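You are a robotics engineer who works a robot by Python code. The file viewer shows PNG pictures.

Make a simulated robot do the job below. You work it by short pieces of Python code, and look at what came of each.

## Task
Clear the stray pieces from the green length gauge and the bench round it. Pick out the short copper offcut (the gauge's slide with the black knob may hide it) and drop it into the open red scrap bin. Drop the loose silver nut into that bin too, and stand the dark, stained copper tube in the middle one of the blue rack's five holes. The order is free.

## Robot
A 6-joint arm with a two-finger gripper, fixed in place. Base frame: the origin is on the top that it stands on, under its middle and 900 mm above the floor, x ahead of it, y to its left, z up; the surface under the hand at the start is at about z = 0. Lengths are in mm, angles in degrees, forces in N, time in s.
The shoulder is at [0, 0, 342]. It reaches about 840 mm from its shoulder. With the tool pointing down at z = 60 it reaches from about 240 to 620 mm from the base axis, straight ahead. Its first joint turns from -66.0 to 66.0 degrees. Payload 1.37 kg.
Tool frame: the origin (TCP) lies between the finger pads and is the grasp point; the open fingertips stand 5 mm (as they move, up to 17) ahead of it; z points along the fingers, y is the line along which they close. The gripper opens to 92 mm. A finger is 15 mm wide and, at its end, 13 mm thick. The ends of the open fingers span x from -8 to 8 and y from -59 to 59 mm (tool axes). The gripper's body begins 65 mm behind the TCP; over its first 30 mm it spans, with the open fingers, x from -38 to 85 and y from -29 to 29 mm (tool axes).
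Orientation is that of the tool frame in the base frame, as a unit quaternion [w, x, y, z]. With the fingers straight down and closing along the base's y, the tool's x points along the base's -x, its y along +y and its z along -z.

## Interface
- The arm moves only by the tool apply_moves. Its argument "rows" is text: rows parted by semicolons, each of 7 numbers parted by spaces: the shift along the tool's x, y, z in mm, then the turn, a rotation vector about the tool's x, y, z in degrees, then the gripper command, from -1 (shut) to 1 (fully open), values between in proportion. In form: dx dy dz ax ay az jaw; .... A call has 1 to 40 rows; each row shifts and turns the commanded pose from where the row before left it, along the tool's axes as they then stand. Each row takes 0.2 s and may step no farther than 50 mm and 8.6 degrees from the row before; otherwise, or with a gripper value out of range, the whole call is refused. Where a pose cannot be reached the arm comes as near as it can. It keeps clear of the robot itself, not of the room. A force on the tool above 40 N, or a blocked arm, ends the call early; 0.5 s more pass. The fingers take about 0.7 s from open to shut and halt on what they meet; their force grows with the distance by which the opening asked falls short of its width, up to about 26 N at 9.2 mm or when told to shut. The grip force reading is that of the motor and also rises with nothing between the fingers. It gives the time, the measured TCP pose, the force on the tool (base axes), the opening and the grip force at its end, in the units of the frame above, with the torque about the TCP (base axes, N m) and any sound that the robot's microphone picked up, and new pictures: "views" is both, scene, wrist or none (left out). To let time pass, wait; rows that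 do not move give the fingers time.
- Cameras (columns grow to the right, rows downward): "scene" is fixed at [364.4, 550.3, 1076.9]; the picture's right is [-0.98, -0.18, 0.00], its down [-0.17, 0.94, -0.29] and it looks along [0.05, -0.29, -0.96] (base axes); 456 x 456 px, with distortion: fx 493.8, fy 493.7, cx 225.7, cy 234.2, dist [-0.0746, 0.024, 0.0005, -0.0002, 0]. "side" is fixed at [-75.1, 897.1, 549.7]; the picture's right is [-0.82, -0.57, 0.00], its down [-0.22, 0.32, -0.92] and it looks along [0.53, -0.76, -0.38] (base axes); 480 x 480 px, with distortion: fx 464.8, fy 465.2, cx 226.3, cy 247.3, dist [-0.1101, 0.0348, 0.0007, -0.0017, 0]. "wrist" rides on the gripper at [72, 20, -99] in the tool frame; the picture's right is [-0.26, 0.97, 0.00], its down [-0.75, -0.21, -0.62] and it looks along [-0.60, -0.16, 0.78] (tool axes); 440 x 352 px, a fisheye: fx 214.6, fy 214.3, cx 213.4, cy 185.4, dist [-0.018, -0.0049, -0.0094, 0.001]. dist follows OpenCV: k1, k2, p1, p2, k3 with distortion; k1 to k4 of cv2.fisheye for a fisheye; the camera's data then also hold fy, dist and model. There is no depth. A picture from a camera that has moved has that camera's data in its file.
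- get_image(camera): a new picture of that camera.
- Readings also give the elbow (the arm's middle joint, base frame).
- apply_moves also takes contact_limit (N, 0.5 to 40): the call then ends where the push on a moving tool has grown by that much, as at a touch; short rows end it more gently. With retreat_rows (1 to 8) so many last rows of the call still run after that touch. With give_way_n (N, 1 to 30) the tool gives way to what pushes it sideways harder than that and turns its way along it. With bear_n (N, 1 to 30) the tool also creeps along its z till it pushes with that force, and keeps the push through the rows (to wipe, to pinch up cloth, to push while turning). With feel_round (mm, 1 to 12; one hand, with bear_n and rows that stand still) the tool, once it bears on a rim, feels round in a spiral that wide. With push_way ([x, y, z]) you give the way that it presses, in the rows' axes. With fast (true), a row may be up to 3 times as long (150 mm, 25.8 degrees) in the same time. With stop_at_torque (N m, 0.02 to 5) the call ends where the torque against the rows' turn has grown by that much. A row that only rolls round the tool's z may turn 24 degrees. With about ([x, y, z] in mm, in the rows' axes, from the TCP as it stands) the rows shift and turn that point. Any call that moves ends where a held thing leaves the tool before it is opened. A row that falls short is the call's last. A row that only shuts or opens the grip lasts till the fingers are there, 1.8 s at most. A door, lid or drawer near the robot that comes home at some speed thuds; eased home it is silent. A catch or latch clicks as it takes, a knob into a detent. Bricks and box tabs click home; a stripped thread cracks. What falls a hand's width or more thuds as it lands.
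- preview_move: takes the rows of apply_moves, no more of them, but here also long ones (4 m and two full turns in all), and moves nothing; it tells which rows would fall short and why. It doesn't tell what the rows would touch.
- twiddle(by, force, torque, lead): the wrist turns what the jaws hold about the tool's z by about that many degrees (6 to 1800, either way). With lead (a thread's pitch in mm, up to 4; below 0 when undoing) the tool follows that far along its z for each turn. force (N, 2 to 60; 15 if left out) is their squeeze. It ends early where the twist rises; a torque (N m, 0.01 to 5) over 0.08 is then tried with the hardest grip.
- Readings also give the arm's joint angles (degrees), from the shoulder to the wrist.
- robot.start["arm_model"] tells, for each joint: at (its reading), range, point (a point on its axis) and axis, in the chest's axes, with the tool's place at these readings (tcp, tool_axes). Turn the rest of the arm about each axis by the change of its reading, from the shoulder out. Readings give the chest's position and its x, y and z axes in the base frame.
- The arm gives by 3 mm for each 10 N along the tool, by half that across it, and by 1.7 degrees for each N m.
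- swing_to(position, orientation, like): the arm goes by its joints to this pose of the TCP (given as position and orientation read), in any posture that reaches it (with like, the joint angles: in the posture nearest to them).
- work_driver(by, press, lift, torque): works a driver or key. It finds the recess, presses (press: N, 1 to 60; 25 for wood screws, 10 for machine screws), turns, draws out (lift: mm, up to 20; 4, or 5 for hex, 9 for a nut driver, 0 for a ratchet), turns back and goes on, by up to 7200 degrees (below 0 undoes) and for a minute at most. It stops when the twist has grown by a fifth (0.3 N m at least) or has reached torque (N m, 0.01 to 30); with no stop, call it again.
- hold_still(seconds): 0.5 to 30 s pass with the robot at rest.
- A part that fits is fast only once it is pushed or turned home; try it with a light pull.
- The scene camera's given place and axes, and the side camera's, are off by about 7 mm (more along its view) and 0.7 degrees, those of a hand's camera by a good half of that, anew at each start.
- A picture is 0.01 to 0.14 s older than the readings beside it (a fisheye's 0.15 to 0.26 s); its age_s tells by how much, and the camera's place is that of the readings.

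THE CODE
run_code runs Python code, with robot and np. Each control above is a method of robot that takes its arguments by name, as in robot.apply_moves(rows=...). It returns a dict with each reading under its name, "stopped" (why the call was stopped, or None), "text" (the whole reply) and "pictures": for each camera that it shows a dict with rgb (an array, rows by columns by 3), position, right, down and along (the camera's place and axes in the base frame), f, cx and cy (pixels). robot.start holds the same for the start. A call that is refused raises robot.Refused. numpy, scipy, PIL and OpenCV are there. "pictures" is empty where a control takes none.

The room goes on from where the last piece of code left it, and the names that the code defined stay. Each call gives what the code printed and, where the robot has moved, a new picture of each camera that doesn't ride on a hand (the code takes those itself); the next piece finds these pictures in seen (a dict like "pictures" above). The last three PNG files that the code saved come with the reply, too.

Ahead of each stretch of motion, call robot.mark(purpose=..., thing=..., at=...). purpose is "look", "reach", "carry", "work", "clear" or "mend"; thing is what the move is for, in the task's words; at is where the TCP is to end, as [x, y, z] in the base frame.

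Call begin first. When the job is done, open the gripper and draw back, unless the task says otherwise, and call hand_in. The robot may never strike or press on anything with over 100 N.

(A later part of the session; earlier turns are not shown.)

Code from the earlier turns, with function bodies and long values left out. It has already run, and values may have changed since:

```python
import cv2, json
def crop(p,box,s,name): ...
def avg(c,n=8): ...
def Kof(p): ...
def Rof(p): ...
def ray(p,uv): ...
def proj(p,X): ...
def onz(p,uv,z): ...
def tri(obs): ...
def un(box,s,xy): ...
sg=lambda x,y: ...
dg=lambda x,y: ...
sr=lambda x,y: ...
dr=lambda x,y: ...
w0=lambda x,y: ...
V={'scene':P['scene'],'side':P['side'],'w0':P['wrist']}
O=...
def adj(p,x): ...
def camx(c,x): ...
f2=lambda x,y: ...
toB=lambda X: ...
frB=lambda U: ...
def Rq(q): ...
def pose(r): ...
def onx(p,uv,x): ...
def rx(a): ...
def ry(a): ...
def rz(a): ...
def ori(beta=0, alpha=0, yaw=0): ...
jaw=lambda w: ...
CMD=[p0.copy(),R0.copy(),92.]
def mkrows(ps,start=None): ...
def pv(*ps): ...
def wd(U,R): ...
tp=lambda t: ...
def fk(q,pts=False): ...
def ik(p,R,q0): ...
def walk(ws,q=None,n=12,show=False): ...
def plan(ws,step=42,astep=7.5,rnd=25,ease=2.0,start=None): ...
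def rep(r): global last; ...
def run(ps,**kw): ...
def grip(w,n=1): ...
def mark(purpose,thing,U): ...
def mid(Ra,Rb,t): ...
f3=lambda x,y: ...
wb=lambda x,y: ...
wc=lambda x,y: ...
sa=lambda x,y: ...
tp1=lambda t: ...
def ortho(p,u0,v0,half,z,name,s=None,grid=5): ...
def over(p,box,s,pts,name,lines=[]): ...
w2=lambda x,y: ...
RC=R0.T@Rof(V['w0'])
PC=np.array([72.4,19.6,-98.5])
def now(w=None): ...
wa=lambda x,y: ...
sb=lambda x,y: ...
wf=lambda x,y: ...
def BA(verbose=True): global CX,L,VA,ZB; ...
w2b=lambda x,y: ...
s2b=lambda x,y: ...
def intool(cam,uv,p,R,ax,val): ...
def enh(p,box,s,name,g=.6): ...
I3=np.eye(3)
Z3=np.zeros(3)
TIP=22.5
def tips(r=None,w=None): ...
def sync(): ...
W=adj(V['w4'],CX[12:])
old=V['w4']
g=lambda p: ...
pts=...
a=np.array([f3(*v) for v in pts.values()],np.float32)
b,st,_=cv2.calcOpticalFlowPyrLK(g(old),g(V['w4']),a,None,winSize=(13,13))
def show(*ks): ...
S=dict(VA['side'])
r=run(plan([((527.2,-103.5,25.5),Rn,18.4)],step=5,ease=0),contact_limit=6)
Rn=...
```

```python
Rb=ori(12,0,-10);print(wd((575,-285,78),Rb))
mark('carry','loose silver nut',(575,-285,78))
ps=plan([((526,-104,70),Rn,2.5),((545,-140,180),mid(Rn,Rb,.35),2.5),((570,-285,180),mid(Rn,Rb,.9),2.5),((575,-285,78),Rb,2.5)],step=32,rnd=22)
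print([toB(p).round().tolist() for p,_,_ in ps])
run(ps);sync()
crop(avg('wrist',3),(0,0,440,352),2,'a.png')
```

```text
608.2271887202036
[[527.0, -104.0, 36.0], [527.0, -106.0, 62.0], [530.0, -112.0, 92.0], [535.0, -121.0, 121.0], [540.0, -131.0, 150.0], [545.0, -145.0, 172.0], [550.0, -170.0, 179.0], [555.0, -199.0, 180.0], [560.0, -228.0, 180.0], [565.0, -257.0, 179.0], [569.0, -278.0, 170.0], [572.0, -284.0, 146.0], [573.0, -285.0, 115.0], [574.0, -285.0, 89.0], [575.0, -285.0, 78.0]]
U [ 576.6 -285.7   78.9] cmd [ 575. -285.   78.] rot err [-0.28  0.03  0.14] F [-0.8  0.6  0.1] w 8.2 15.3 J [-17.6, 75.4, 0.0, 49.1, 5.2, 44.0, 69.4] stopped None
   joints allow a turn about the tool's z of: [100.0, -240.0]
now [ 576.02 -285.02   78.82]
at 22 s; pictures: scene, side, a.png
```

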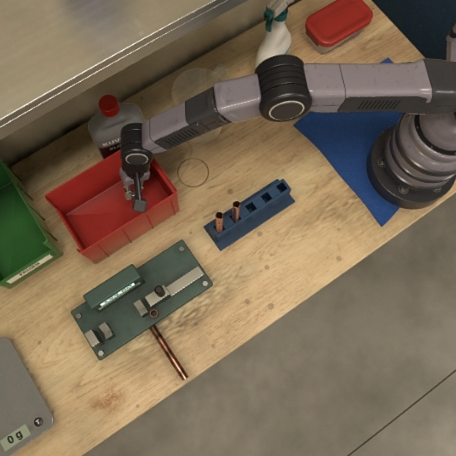

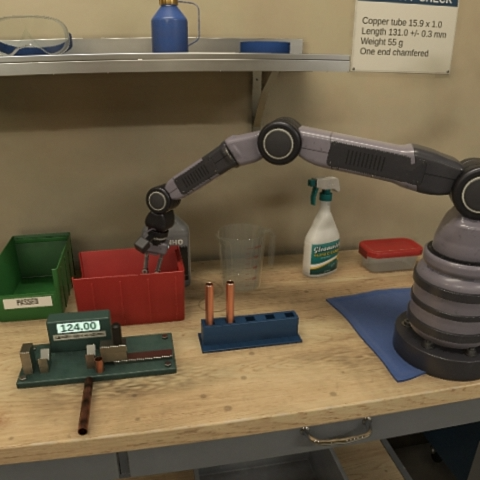

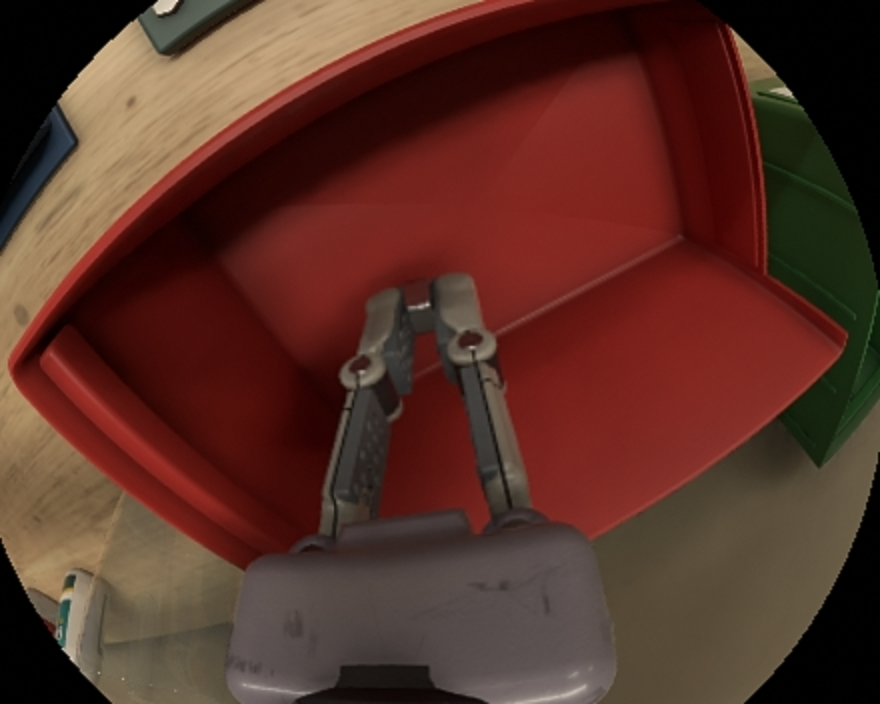

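```python
mark('clear','loose silver nut',toB(CMD[0]))
grip(28)
crop(avg('wrist',2),(0,0,440,352),2,'c.png')
Ro=ori(15,7,6);zo=toB(Ro[:,2])
Uo=np.array([681.6,-43.5,23.])-TIP*zo;print(Uo,wd(Uo,Ro),wd(Uo-30*zo,Ro))
mark('reach','short copper offcut',Uo)
ps=plan([((575,-278,180),Rb,28),((615,-130,180),mid(Rb,Ro,.6),28),(Uo-95*zo,Ro,28),(Uo-32*zo,Ro,28)],step=38,rnd=24)
print([toB(p).round().tolist() for p,_,_ in ps])
run(ps+[ps[-1]]*2);sync()
V['w5']=avg('wrist');W=adj(V['w5'],CX[12:])
over(W,(0,0,440,352),3,[L[k] for k in('off','b_br','b_fr','b_fl','g_br','g_fr','knob','sl_fl','sl_fr','v_fr','v_fl','spot3','spot8')],'a.png',tips())
S=dict(VA['side']);S['rgb']=avg('side')['rgb']
over(S,(65,295,145,385),11,[L[k] for k in('off',)],'b.png',tips())
```

```text
U [ 576.5 -284.9   80.5] cmd [ 576.  -285.    78.8] rot err [-0.28  0.03  0.14] F [0.1 0.3 0.3] w 27.5 0.0 J [-17.6, 75.3, 0.0, 49.2, 5.2, 44.0, 69.4] stopped None
   mean force: [0.18, 0.32, -0.1]
   joints allow a turn about the tool's z of: [100.0, -240.0]
[675.57 -41.38  44.57] 634.6792773830572 622.1899855738753
[[576.0, -284.0, 92.0], [576.0, -282.0, 124.0], [576.0, -277.0, 159.0], [581.0, -257.0, 177.0], [590.0, -223.0, 180.0], [600.0, -186.0, 180.0], [610.0, -150.0, 179.0], [621.0, -115.0, 172.0], [632.0, -83.0, 158.0], [644.0, -52.0, 142.0], [655.0, -37.0, 117.0], [663.0, -37.0, 88.0], [667.0, -38.0, 75.0]]
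U [667.  -36.3  74.3] cmd [667.  -38.4  75.3] rot err [0.14 0.13 0.14] F [0.  0.  0.2] w 27.5 0.0 J [-43.2, 79.7, 0.0, 40.8, -7.1, 44.1, 87.6] stopped None
   mean force: [0.07, -0.05, -0.25]
   joints allow a turn about the tool's z of: [80.0, -260.0]
now [667.14 -36.93  73.54]
at 26 s; pictures: scene, side, c.png, a.png, b.png
```

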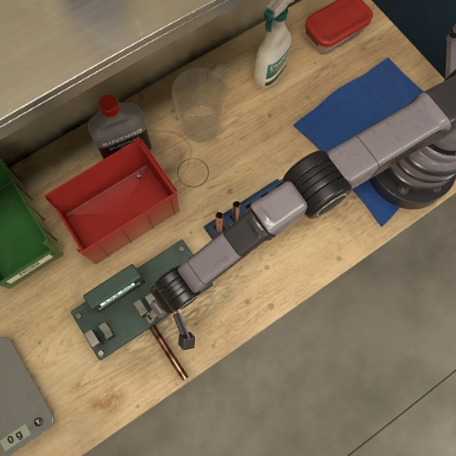

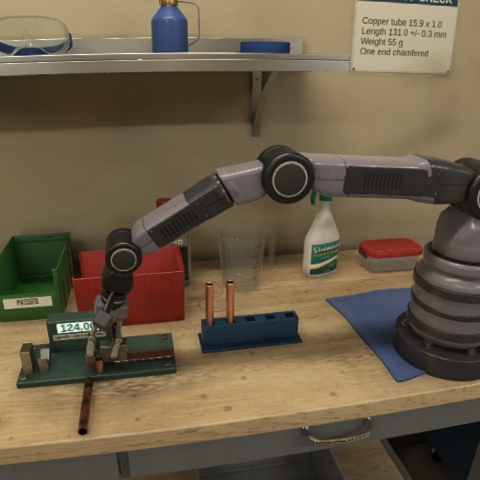

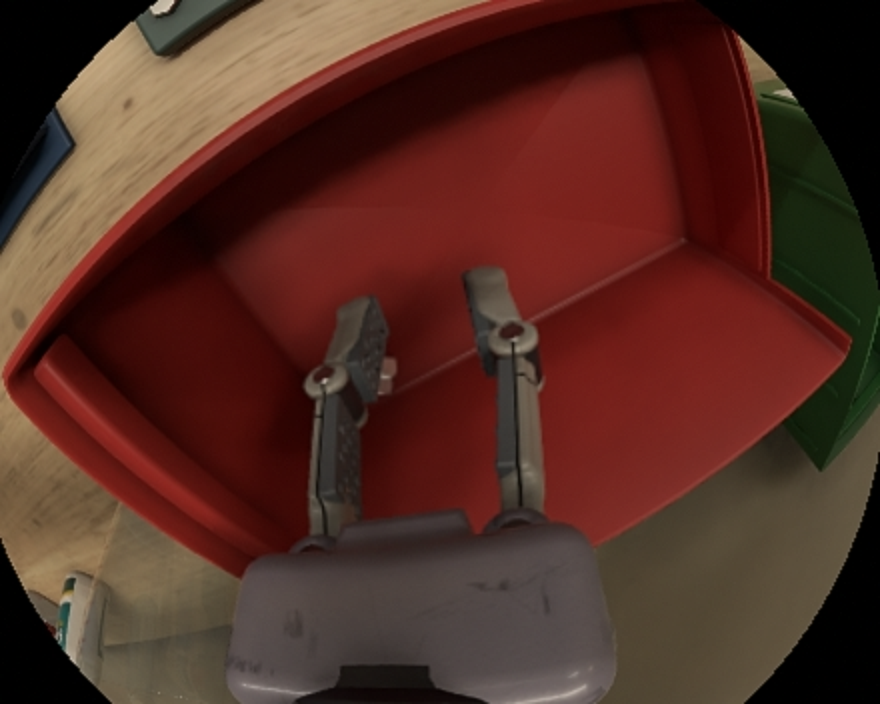

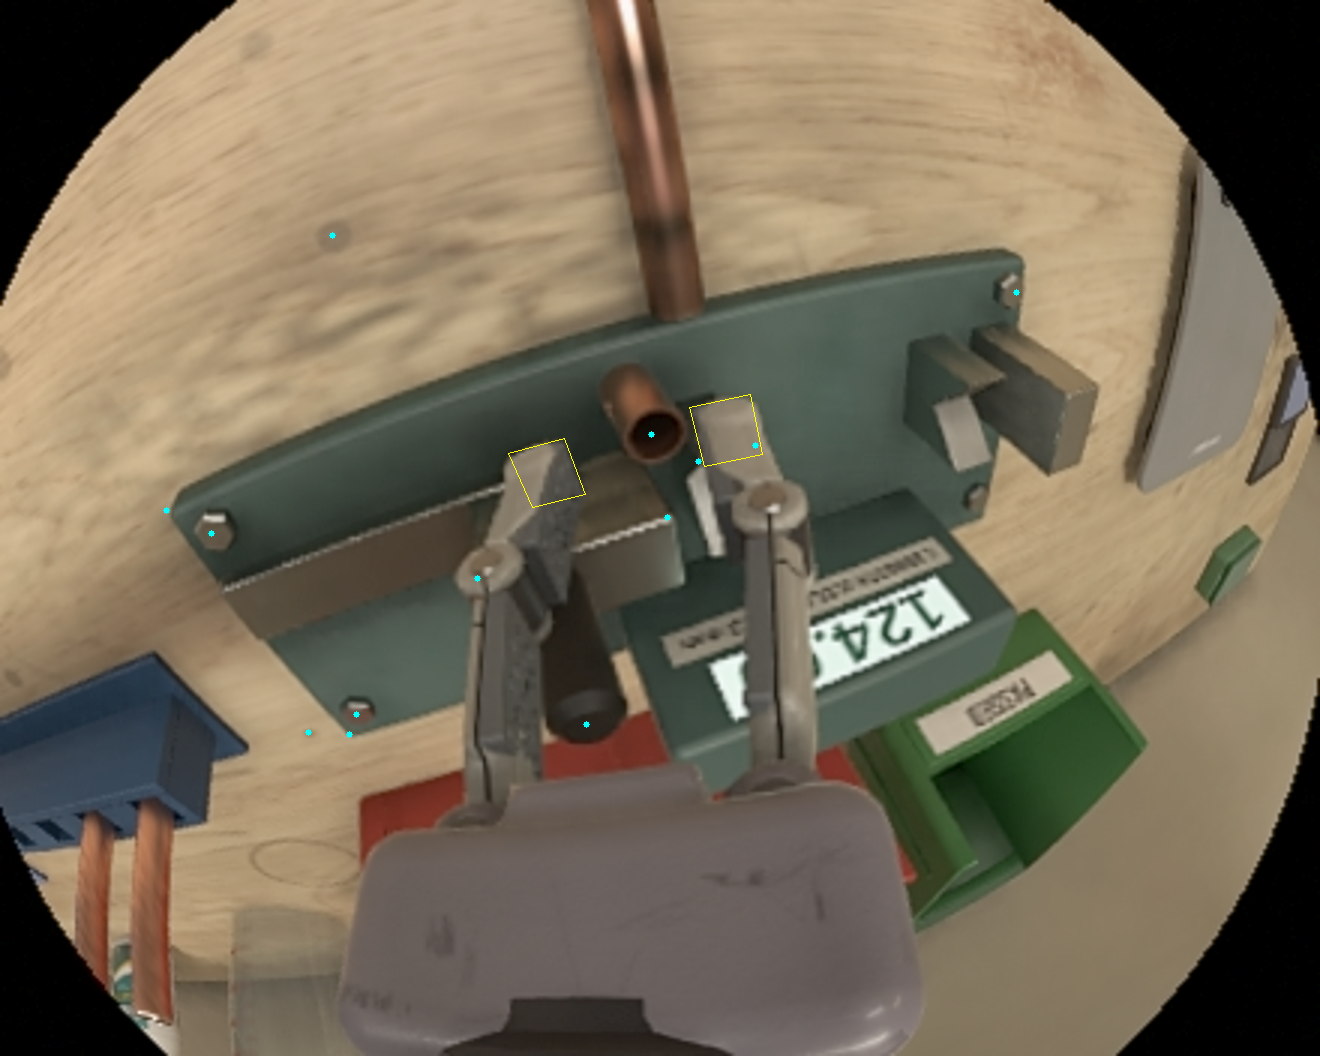

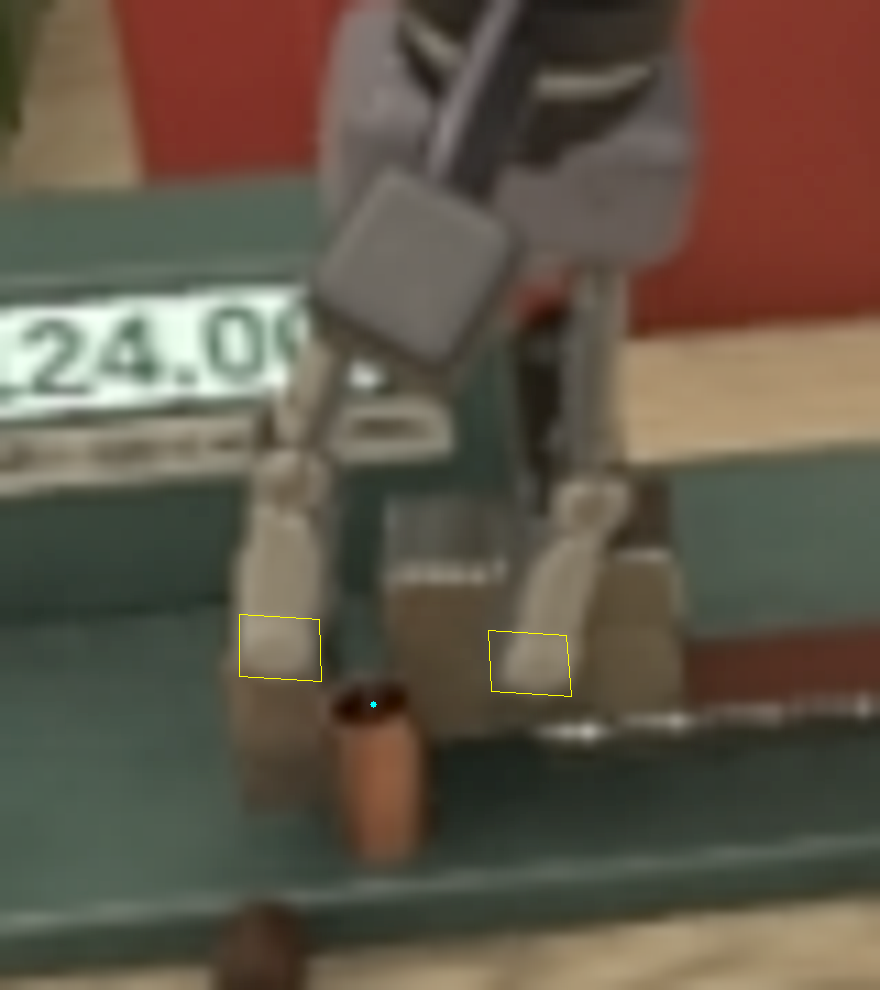

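```python
Uo=Uo+[.7,0,-1]
r=run(plan([(Uo-18*zo,Ro,28),(Uo,Ro,28)],step=5,ease=0,rnd=3),contact_limit=6);sync()
if not r['stopped']:
    run([(CMD[0],Ro,w) for w in (22,16,10.5)]);grip(10.5);sync()
crop(avg('wrist',3),(140,105,290,225),7,'a.png');crop(avg('side',3),(65,305,145,385),11,'b.png')
```

```text
U [676.1 -41.9  44.9] cmd [676.3 -41.4  43.6] rot err [0.14 0.13 0.14] F [-0.5 -0.6  0.1] w 27.5 0.3 J [-42.8, 86.6, 0.0, 30.7, -6.5, 47.3, 86.6] stopped None
   joints allow a turn about the tool's z of: [80.0, -260.0]
now [675.08 -42.01  44.81]
U [675.4 -41.6  45.5] cmd [675.1 -42.   44.8] rot err [0.14 0.13 0.14] F [ 0.2 -0.2  0.4] w 15.6 14.4 J [-42.9, 86.8, 0.0, 30.1, -6.5, 47.6, 86.6] stopped None
   mean force: [-0.12, 0.06, 0.06]
   joints allow a turn about the tool's z of: [80.0, -260.0]
U [675.4 -41.6  45.5] cmd [675.1 -42.   44.8] rot err [0.14 0.13 0.14] F [-0.2  0.1  0.1] w 15.6 13.9 J [-42.9, 86.8, 0.0, 30.1, -6.5, 47.6, 86.6] stopped None
   mean force: [0.02, -0.21, 0.54]
   joints allow a turn about the tool's z of: [80.0, -260.0]
now [674.63 -41.35  45.12]
at 29 s; pictures: scene, side, a.png, b.png
```

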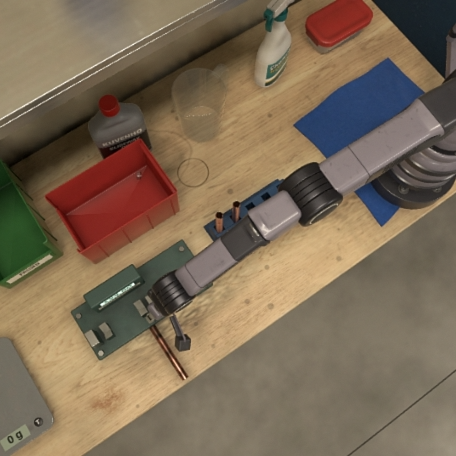

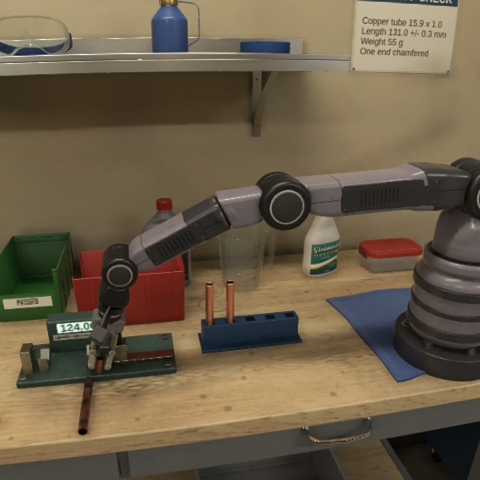

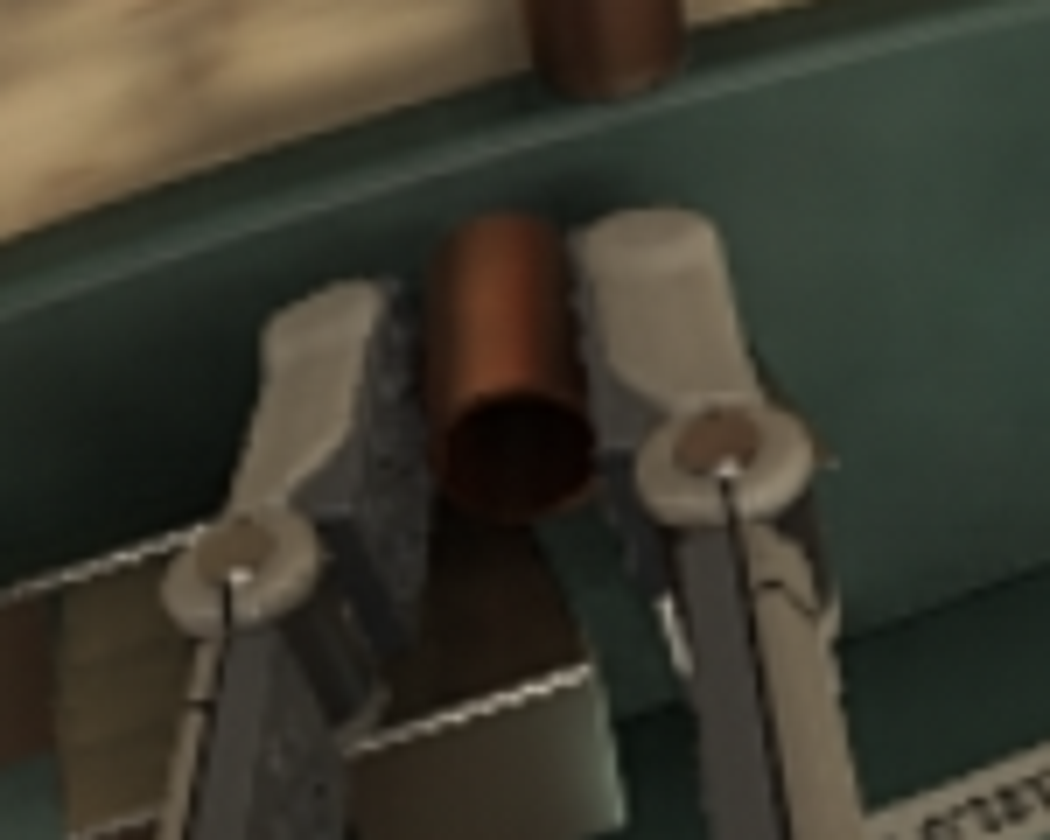

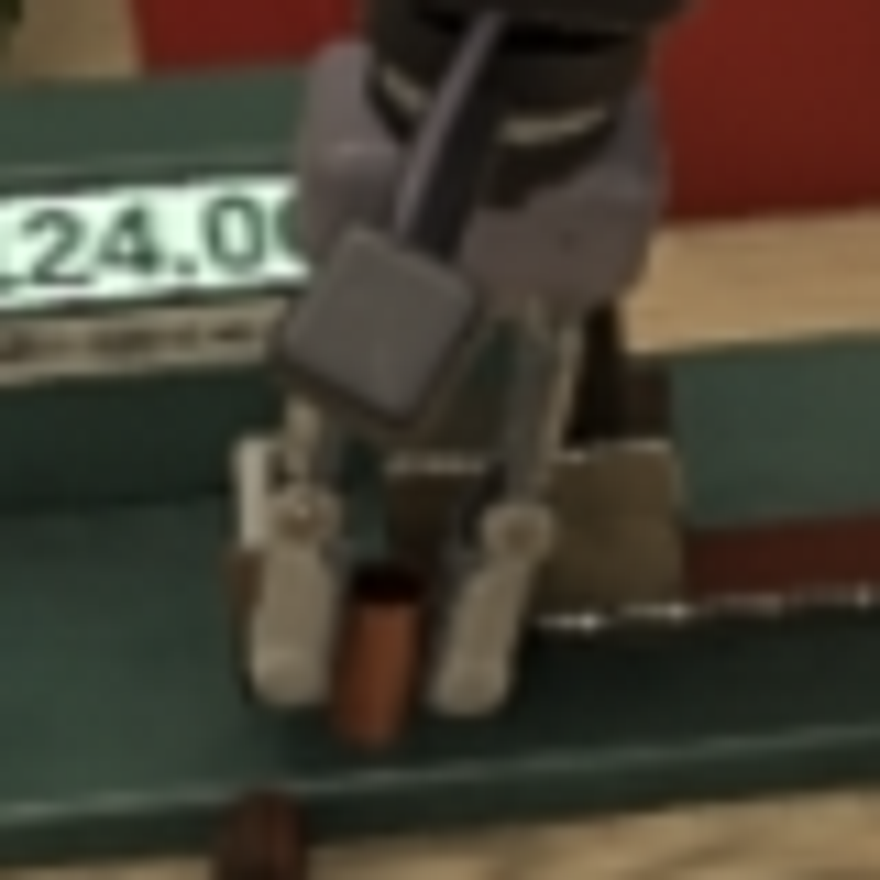

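```python
WT=dict(V['w3']);WT['position']=PC.copy();WT['right'],WT['down'],WT['along']=RC.T;WT=adj(WT,CX[12:])
xo=intool(WT,un((140,105),7,(520,452)),Z3,I3,2,7);print(xo);assert abs(xo[0])<5.5
Rb=ori(14,0,3);Ub=(595,-280,82);print(wd(Ub,Rb),wd((592,-280,188),Rb))
mark('carry','short copper offcut',Ub)
U=toB(CMD[0])
ps=plan([(U-110*zo,Ro,10.5),((620,-125,188),mid(Ro,Rb,.5),10.5),((592,-280,188),Rb,10.5),(Ub,Rb,10.5)],step=32,rnd=22,ease=3)
print([toB(p).round().tolist() for p,_,_ in ps])
r=run(ps);sync()
crop(avg('wrist',2),(0,0,440,352),2,'a.png')
if not r['stopped']:
    mark('clear','short copper offcut',Ub);grip(28);sync()
crop(avg('wrist',2),(0,0,440,352),2,'b.png')
for k,xy in dict(off=(655,434),spot3=(333,237),spot4=(256,44),b_fr=(213,533),b_fl=(1013,291),sl_fl=(672,514),knob=(586,724),b_br=(358,714),rk_fl=(154,653),rk_bl=(248,747)).items():O[k]['w5']=f3(*xy)
BA(False);show('off','spot3','spot4','b_fl','tube_f','h3')
ortho(VA['w5'],690,15,60,7,'c.png',grid=10)
```

```text
[-4.37  0.41  7.  ]
621.3050501896334 615.3982515575221
[[672.0, -41.0, 53.0], [668.0, -39.0, 71.0], [660.0, -36.0, 98.0], [652.0, -35.0, 126.0], [644.0, -43.0, 149.0], [636.0, -65.0, 164.0], [629.0, -92.0, 175.0], [622.0, -120.0, 184.0], [616.0, -149.0, 187.0], [610.0, -179.0, 188.0], [605.0, -210.0, 188.0], [599.0, -239.0, 188.0], [595.0, -265.0, 183.0], [593.0, -278.0, 166.0], [593.0, -280.0, 137.0], [594.0, -280.0, 109.0], [595.0, -280.0, 90.0], [595.0, -280.0, 82.0]]
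U [ 596.1 -282.1   82.5] cmd [ 595. -280.   82.] rot err [-0.18 -0.08 -0.1 ] F [-0.4 -1.3 -0.1] w 15.6 13.8 J [-17.6, 78.9, 0.0, 40.6, 9.5, 48.5, 54.0] stopped None
   joints allow a turn about the tool's z of: [110.0, -220.0]
now [ 595.36 -281.87   81.37]
U [ 596.4 -281.8   82.4] cmd [ 595.4 -281.9   81.4] rot err [-0.18 -0.08 -0.1 ] F [-0.8 -0.1 -1.1] w 28.0 0.0 J [-17.6, 78.9, 0.0, 40.5, 9.5, 48.6, 54.1] stopped None
   mean force: [0.27, -0.21, 0.0]
   joints allow a turn about the tool's z of: [110.0, -220.0]
now [ 595.68 -281.48   81.22]
[[14.35  2.66  5.04 -0.79  0.41 -0.31]
 [-0.96 -1.74  8.99 -0.04  0.36 -0.02]
 [ 0.99  4.44  2.88 -0.53 -0.01  0.27]
 [-0.23  0.87 -0.9  -0.08 -0.07  0.21]
 [-0.21 -0.05 -0.18 -0.02  0.01 -0.09]
 [ 0.51  0.77  0.2  -0.    0.09 -0.08]
 [ 0.49 -0.41  0.8  -0.04  0.03  0.04]
 [-0.15  0.74  0.38 -0.04 -0.14  0.19]
 [-0.2   0.13 -0.15  0.01 -0.    0.01]] bench z -1.8935201233540209 64.20942507277422
off [680.5 -45.1  38.5] {'scene': 0.1, 'side': 0.3, 'w1': 0.2, 'w2': 0.2, 'w5': 0.3}
spot3 [619.4  17.5  -1.7] {'scene': 0.4, 'side': 0.6, 'w4': 0.1, 'w5': 0.3}
spot4 [615.2  77.4  -1.7] {'scene': 0.1, 'side': 0.3, 'w4': 0.9, 'w5': 0.2}
b_fl [818.3 -40.8  16.3] {'scene': 0.0, 'side': 0.5, 'w5': 0.2}
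tube_f [700.8 100.6   6.9] {'scene': 0.2, 'side': 0.0, 'w0': 0.5}
h3 [ 381.2 -118.7   47.5] {'scene': 0.4, 'side': 0.2, 'w0': 0.4, 'w1': 0.5}
at 34 s; pictures: scene, side, a.png, b.png, c.png
```

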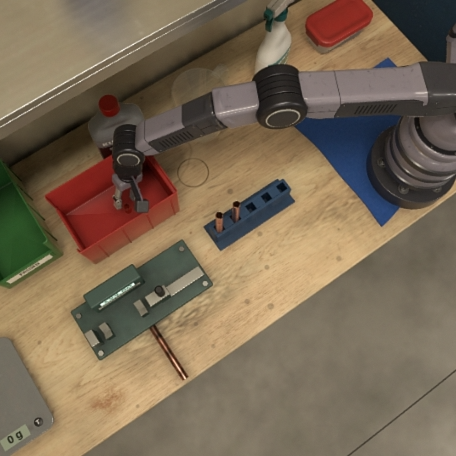

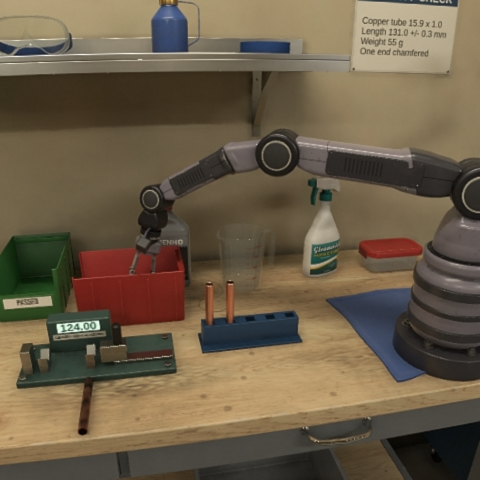

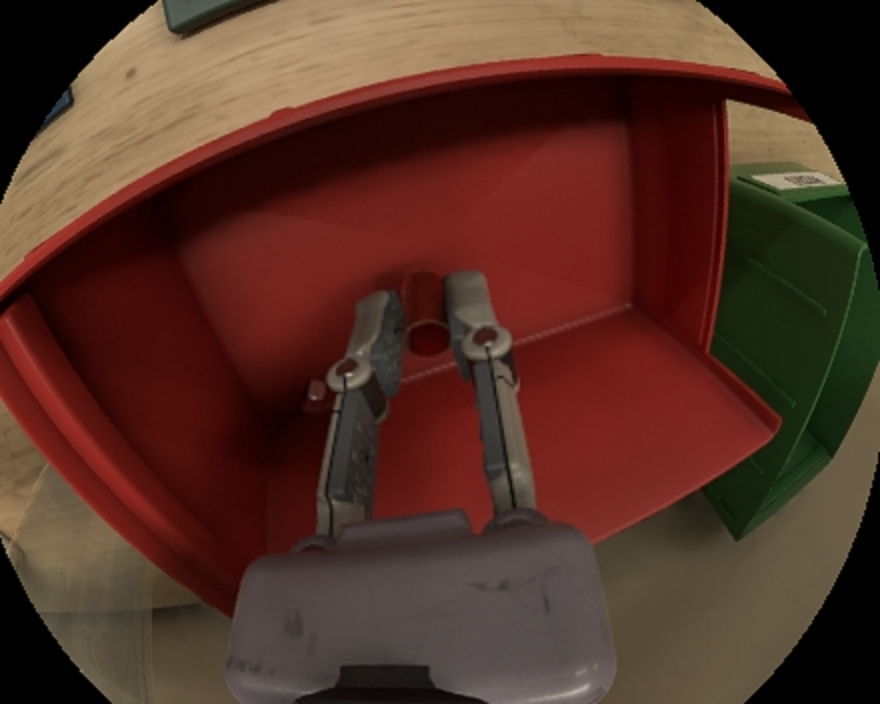

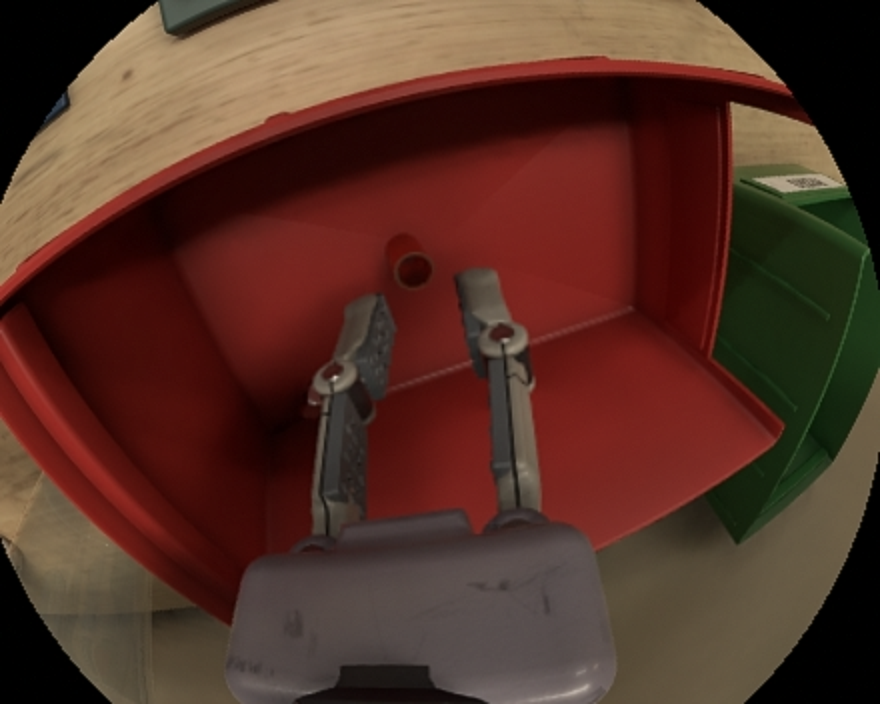

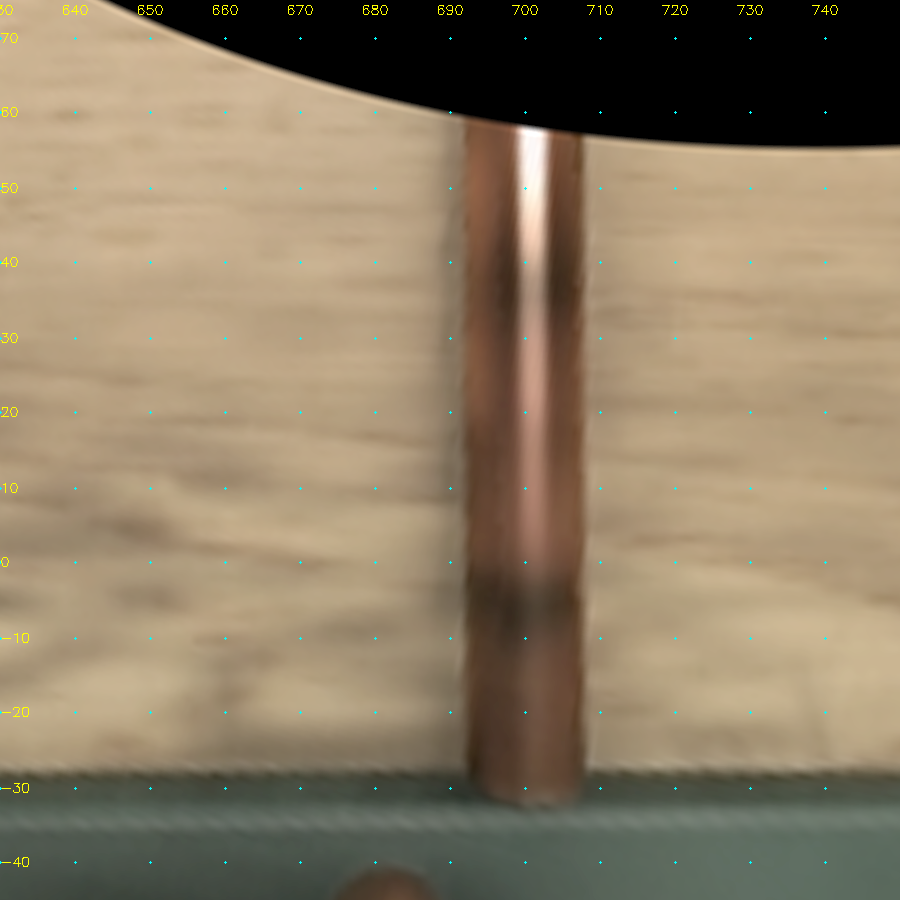

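```python
Rt=ori(21.5,0,0);zt=toB(Rt[:,2]);Ct=np.array([700.2,58,6.5])
Ut=Ct-(TIP-3)*zt;print(Ut,wd(Ut,Rt))
mark('reach','dark, stained copper tube',Ut)
ps=plan([((593,-275,180),Rb,28),((615,-60,175),mid(Rb,Rt,.6),21),(Ut-85*zt,Rt,21),(Ut-22*zt,Rt,21)],step=38,rnd=24)
print([toB(p).round().tolist() for p,_,_ in ps])
run(ps+[ps[-1]]*2);sync()
V['w6']=avg('wrist');W=adj(V['w6'],CX[12:])
tl=[frB([[700.2+s*7.95,v,6.5] for v in np.linspace(-29.5,101.5,20)]) for s in(1,-1)]
over(W,(0,0,440,352),3,[L[k] for k in('b_fr','b_fl','g_fr','knob','sl_fl','sl_fr','v_fr','v_fl','spot3','spot4','spot5','tube_f')],'a.png',tips()+tl)
S=dict(VA['side']);S['rgb']=avg('side')['rgb']
over(S,(50,365,130,445),11,[L[k] for k in('tube_f',)],'b.png',tips()+tl)
```

```text
[693.05  58.    24.64] 640.3863898753865
[[595.0, -281.0, 94.0], [595.0, -279.0, 125.0], [594.0, -274.0, 158.0], [595.0, -255.0, 176.0], [598.0, -221.0, 179.0], [602.0, -185.0, 178.0], [606.0, -149.0, 177.0], [610.0, -113.0, 176.0], [614.0, -77.0, 174.0], [622.0, -45.0, 164.0], [633.0, -15.0, 148.0], [645.0, 15.0, 130.0], [657.0, 41.0, 111.0], [669.0, 56.0, 84.0], [680.0, 58.0, 57.0], [685.0, 58.0, 45.0]]
U [684.6  59.2  45. ] cmd [685.   58.   45.1] rot err [-0.1  -0.01 -0.12] F [ 0.9 -0.6  0. ] w 22.1 0.0 J [-50.5, 84.6, 0.0, 36.4, -3.2, 37.7, 97.6] stopped None
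   mean force: [0.04, 0.24, -0.19]
   joints allow a turn about the tool's z of: [70.0, -270.0]
now [684.74  60.13  45.52]
at 38 s; pictures: scene, side, a.png, b.png
```

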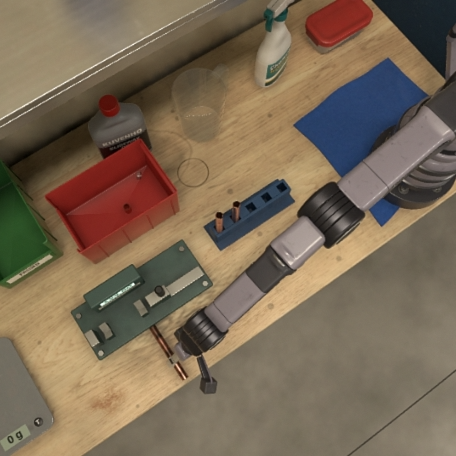

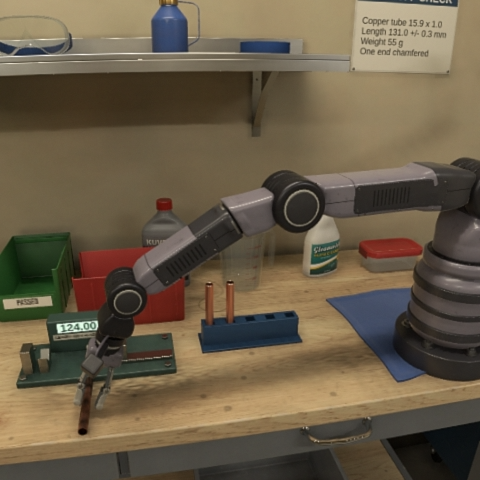

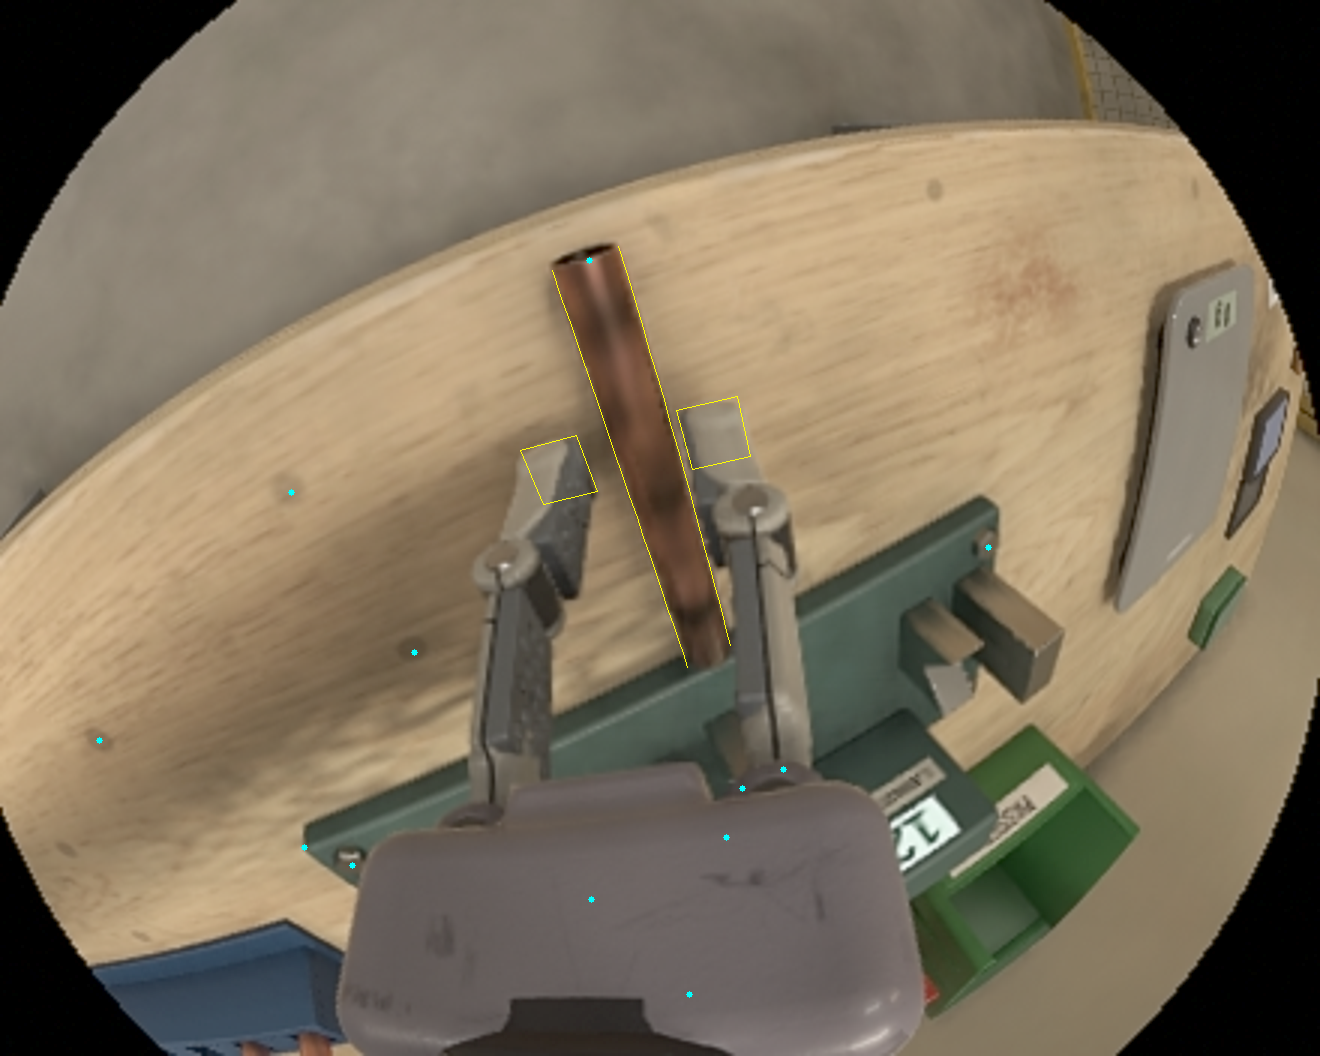

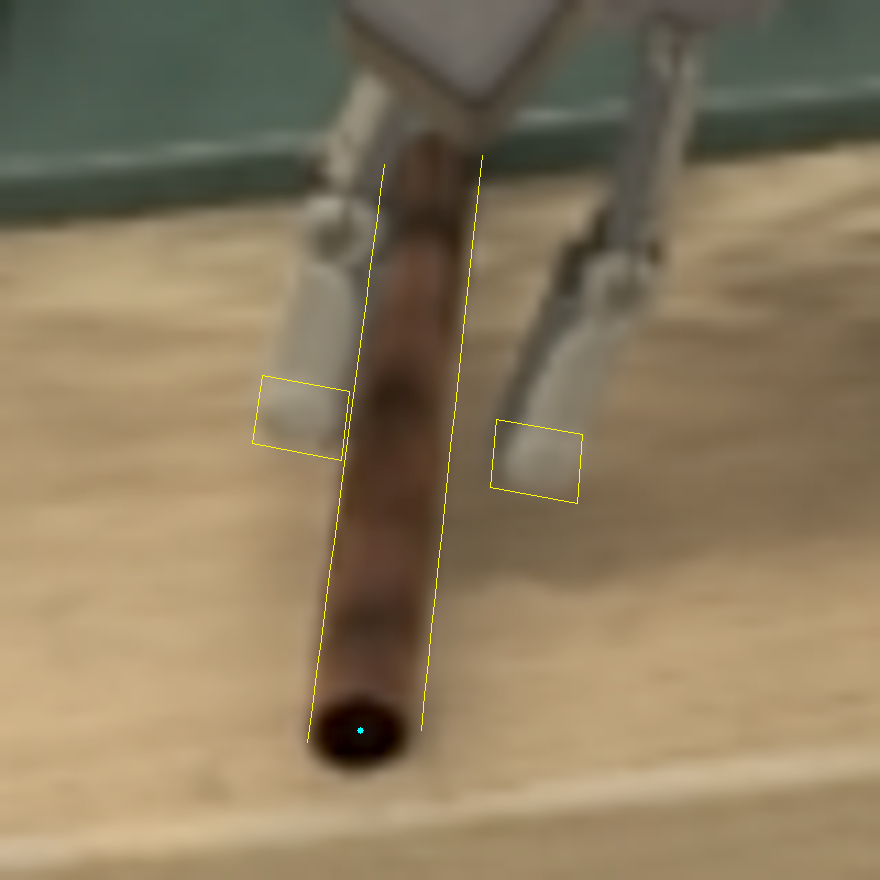

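```python
Ut[1]=59.5
r=run(plan([(Ut,Rt,21)],step=3,ease=0),contact_limit=3);sync()
W=adj(avg('wrist',3),CX[12:]);over(W,(140,70,290,235),6,[],'a.png',tips()+tl)
S['rgb']=avg('side')['rgb'];enh(S,(55,375,120,440),14,'b.png',.8)
p,R=now();print('tube in tool',(frB(Ct)-CMD[0])@R)
```

```text
U [693.7  58.6  27.8] cmd [693.1  59.5  24.6] rot err [ 0.15  0.   -0.12] F [-0.6 -0.2  0.5] w 22.1 0.0 J [-50.3, 91.9, 0.0, 23.2, -2.7, 43.6, 96.8] stopped stopped in row 8: the force on the tool changed by as much as was asked; the commanded pose now lies on the row's line, as far along as the tool got
   joints allow a turn about the tool's z of: [70.0, -270.0]
   stopped in row 8: the force on the tool changed by as much as was asked; the commanded pose now lies on the row's line, as far along as the tool got
now [693.25  58.27  27.64]
tube in tool [-0.29 -1.19 22.22]
at 40 s; pictures: scene, side, a.png, b.png
```

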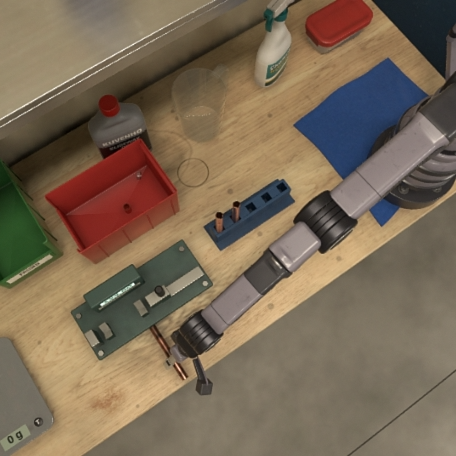

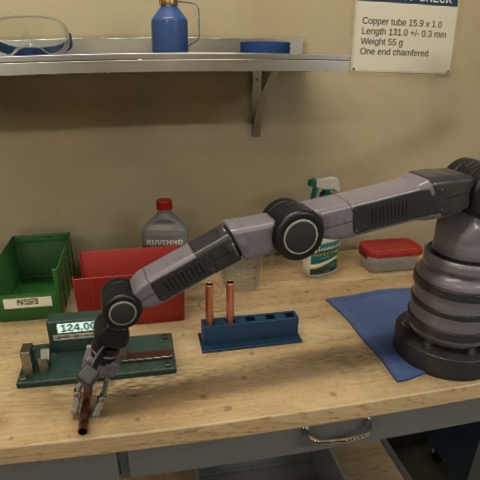

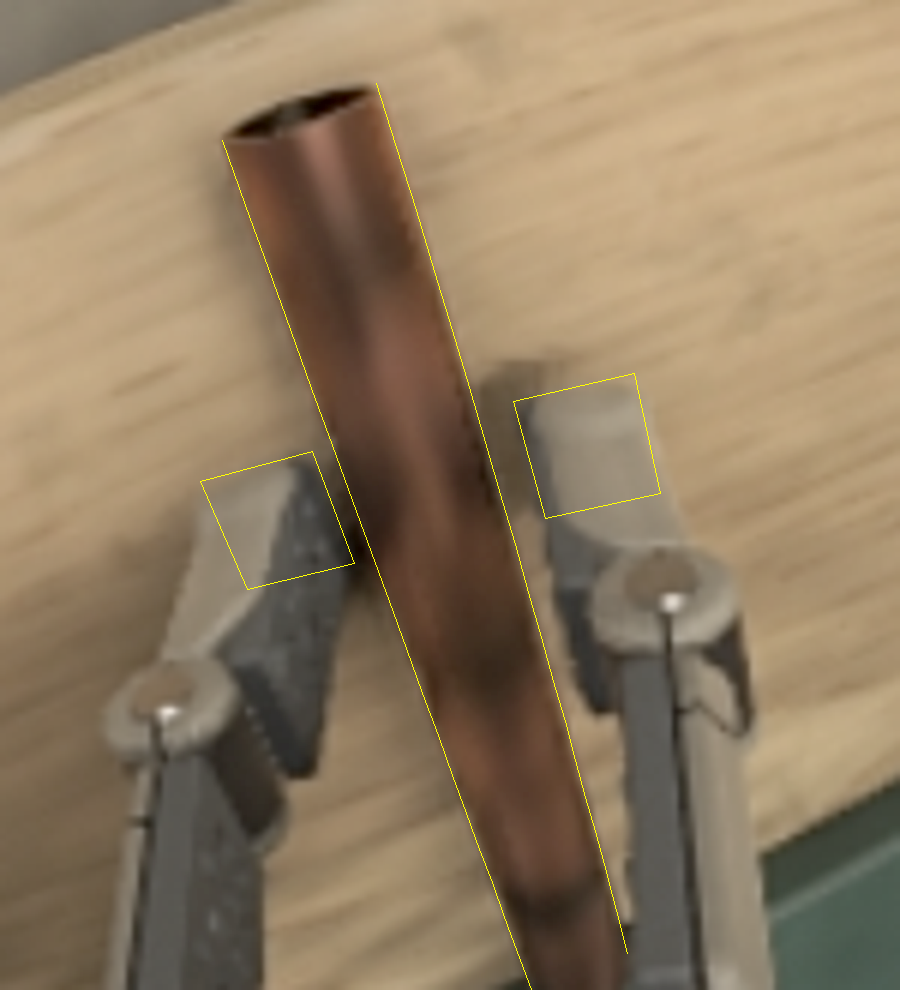

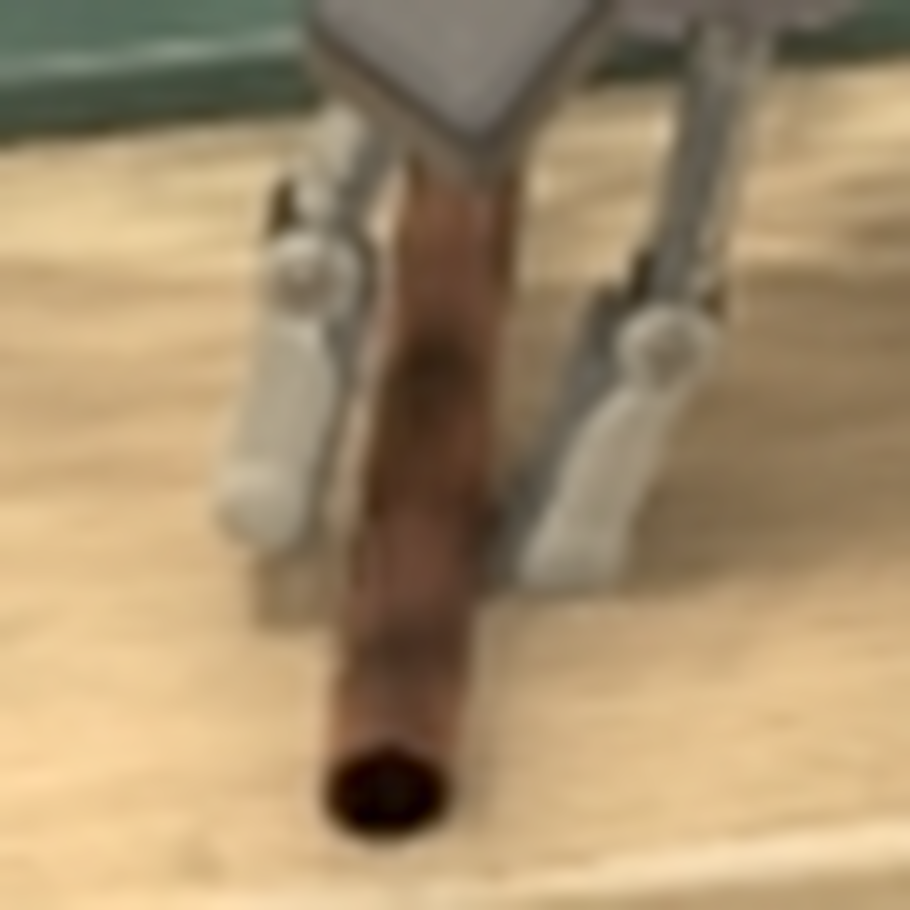

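```python
U=toB(CMD[0]);U1=U+[-.6,0,-1.6]
run([(frB(U+(U1-U)*t),Rt,w) for t,w in((.3,18),(.8,13.5),(1,13.5))]);grip(13.5);sync()
W=adj(avg('wrist',3),CX[12:]);over(W,(140,70,290,235),6,[],'a.png',tips()+tl)
S['rgb']=avg('side')['rgb'];enh(S,(55,375,120,440),14,'b.png',.8)
p,R=now();print('tube in tool',(frB(Ct)-CMD[0])@R)
```

```text
U [692.2  58.1  25.8] cmd [692.7  58.3  26. ] rot err [-0.06  0.09 -0.1 ] F [1.3 0.6 2.6] w 16.2 6.8 J [-50.3, 91.3, 0.0, 24.8, -2.8, 42.4, 96.9] stopped None
   joints allow a turn about the tool's z of: [70.0, -270.0]
U [692.2  58.1  25.8] cmd [692.7  58.3  26. ] rot err [-0.06  0.09 -0.1 ] F [0.2 0.6 2.5] w 16.2 7.0 J [-50.3, 91.3, 0.0, 24.8, -2.8, 42.4, 96.9] stopped None
   mean force: [0.81, 1.14, 2.16]
   joints allow a turn about the tool's z of: [70.0, -270.0]
now [692.05  57.26  25.96]
tube in tool [ 0.7   0.48 21.09]
at 41 s; pictures: scene, side, a.png, b.png
```

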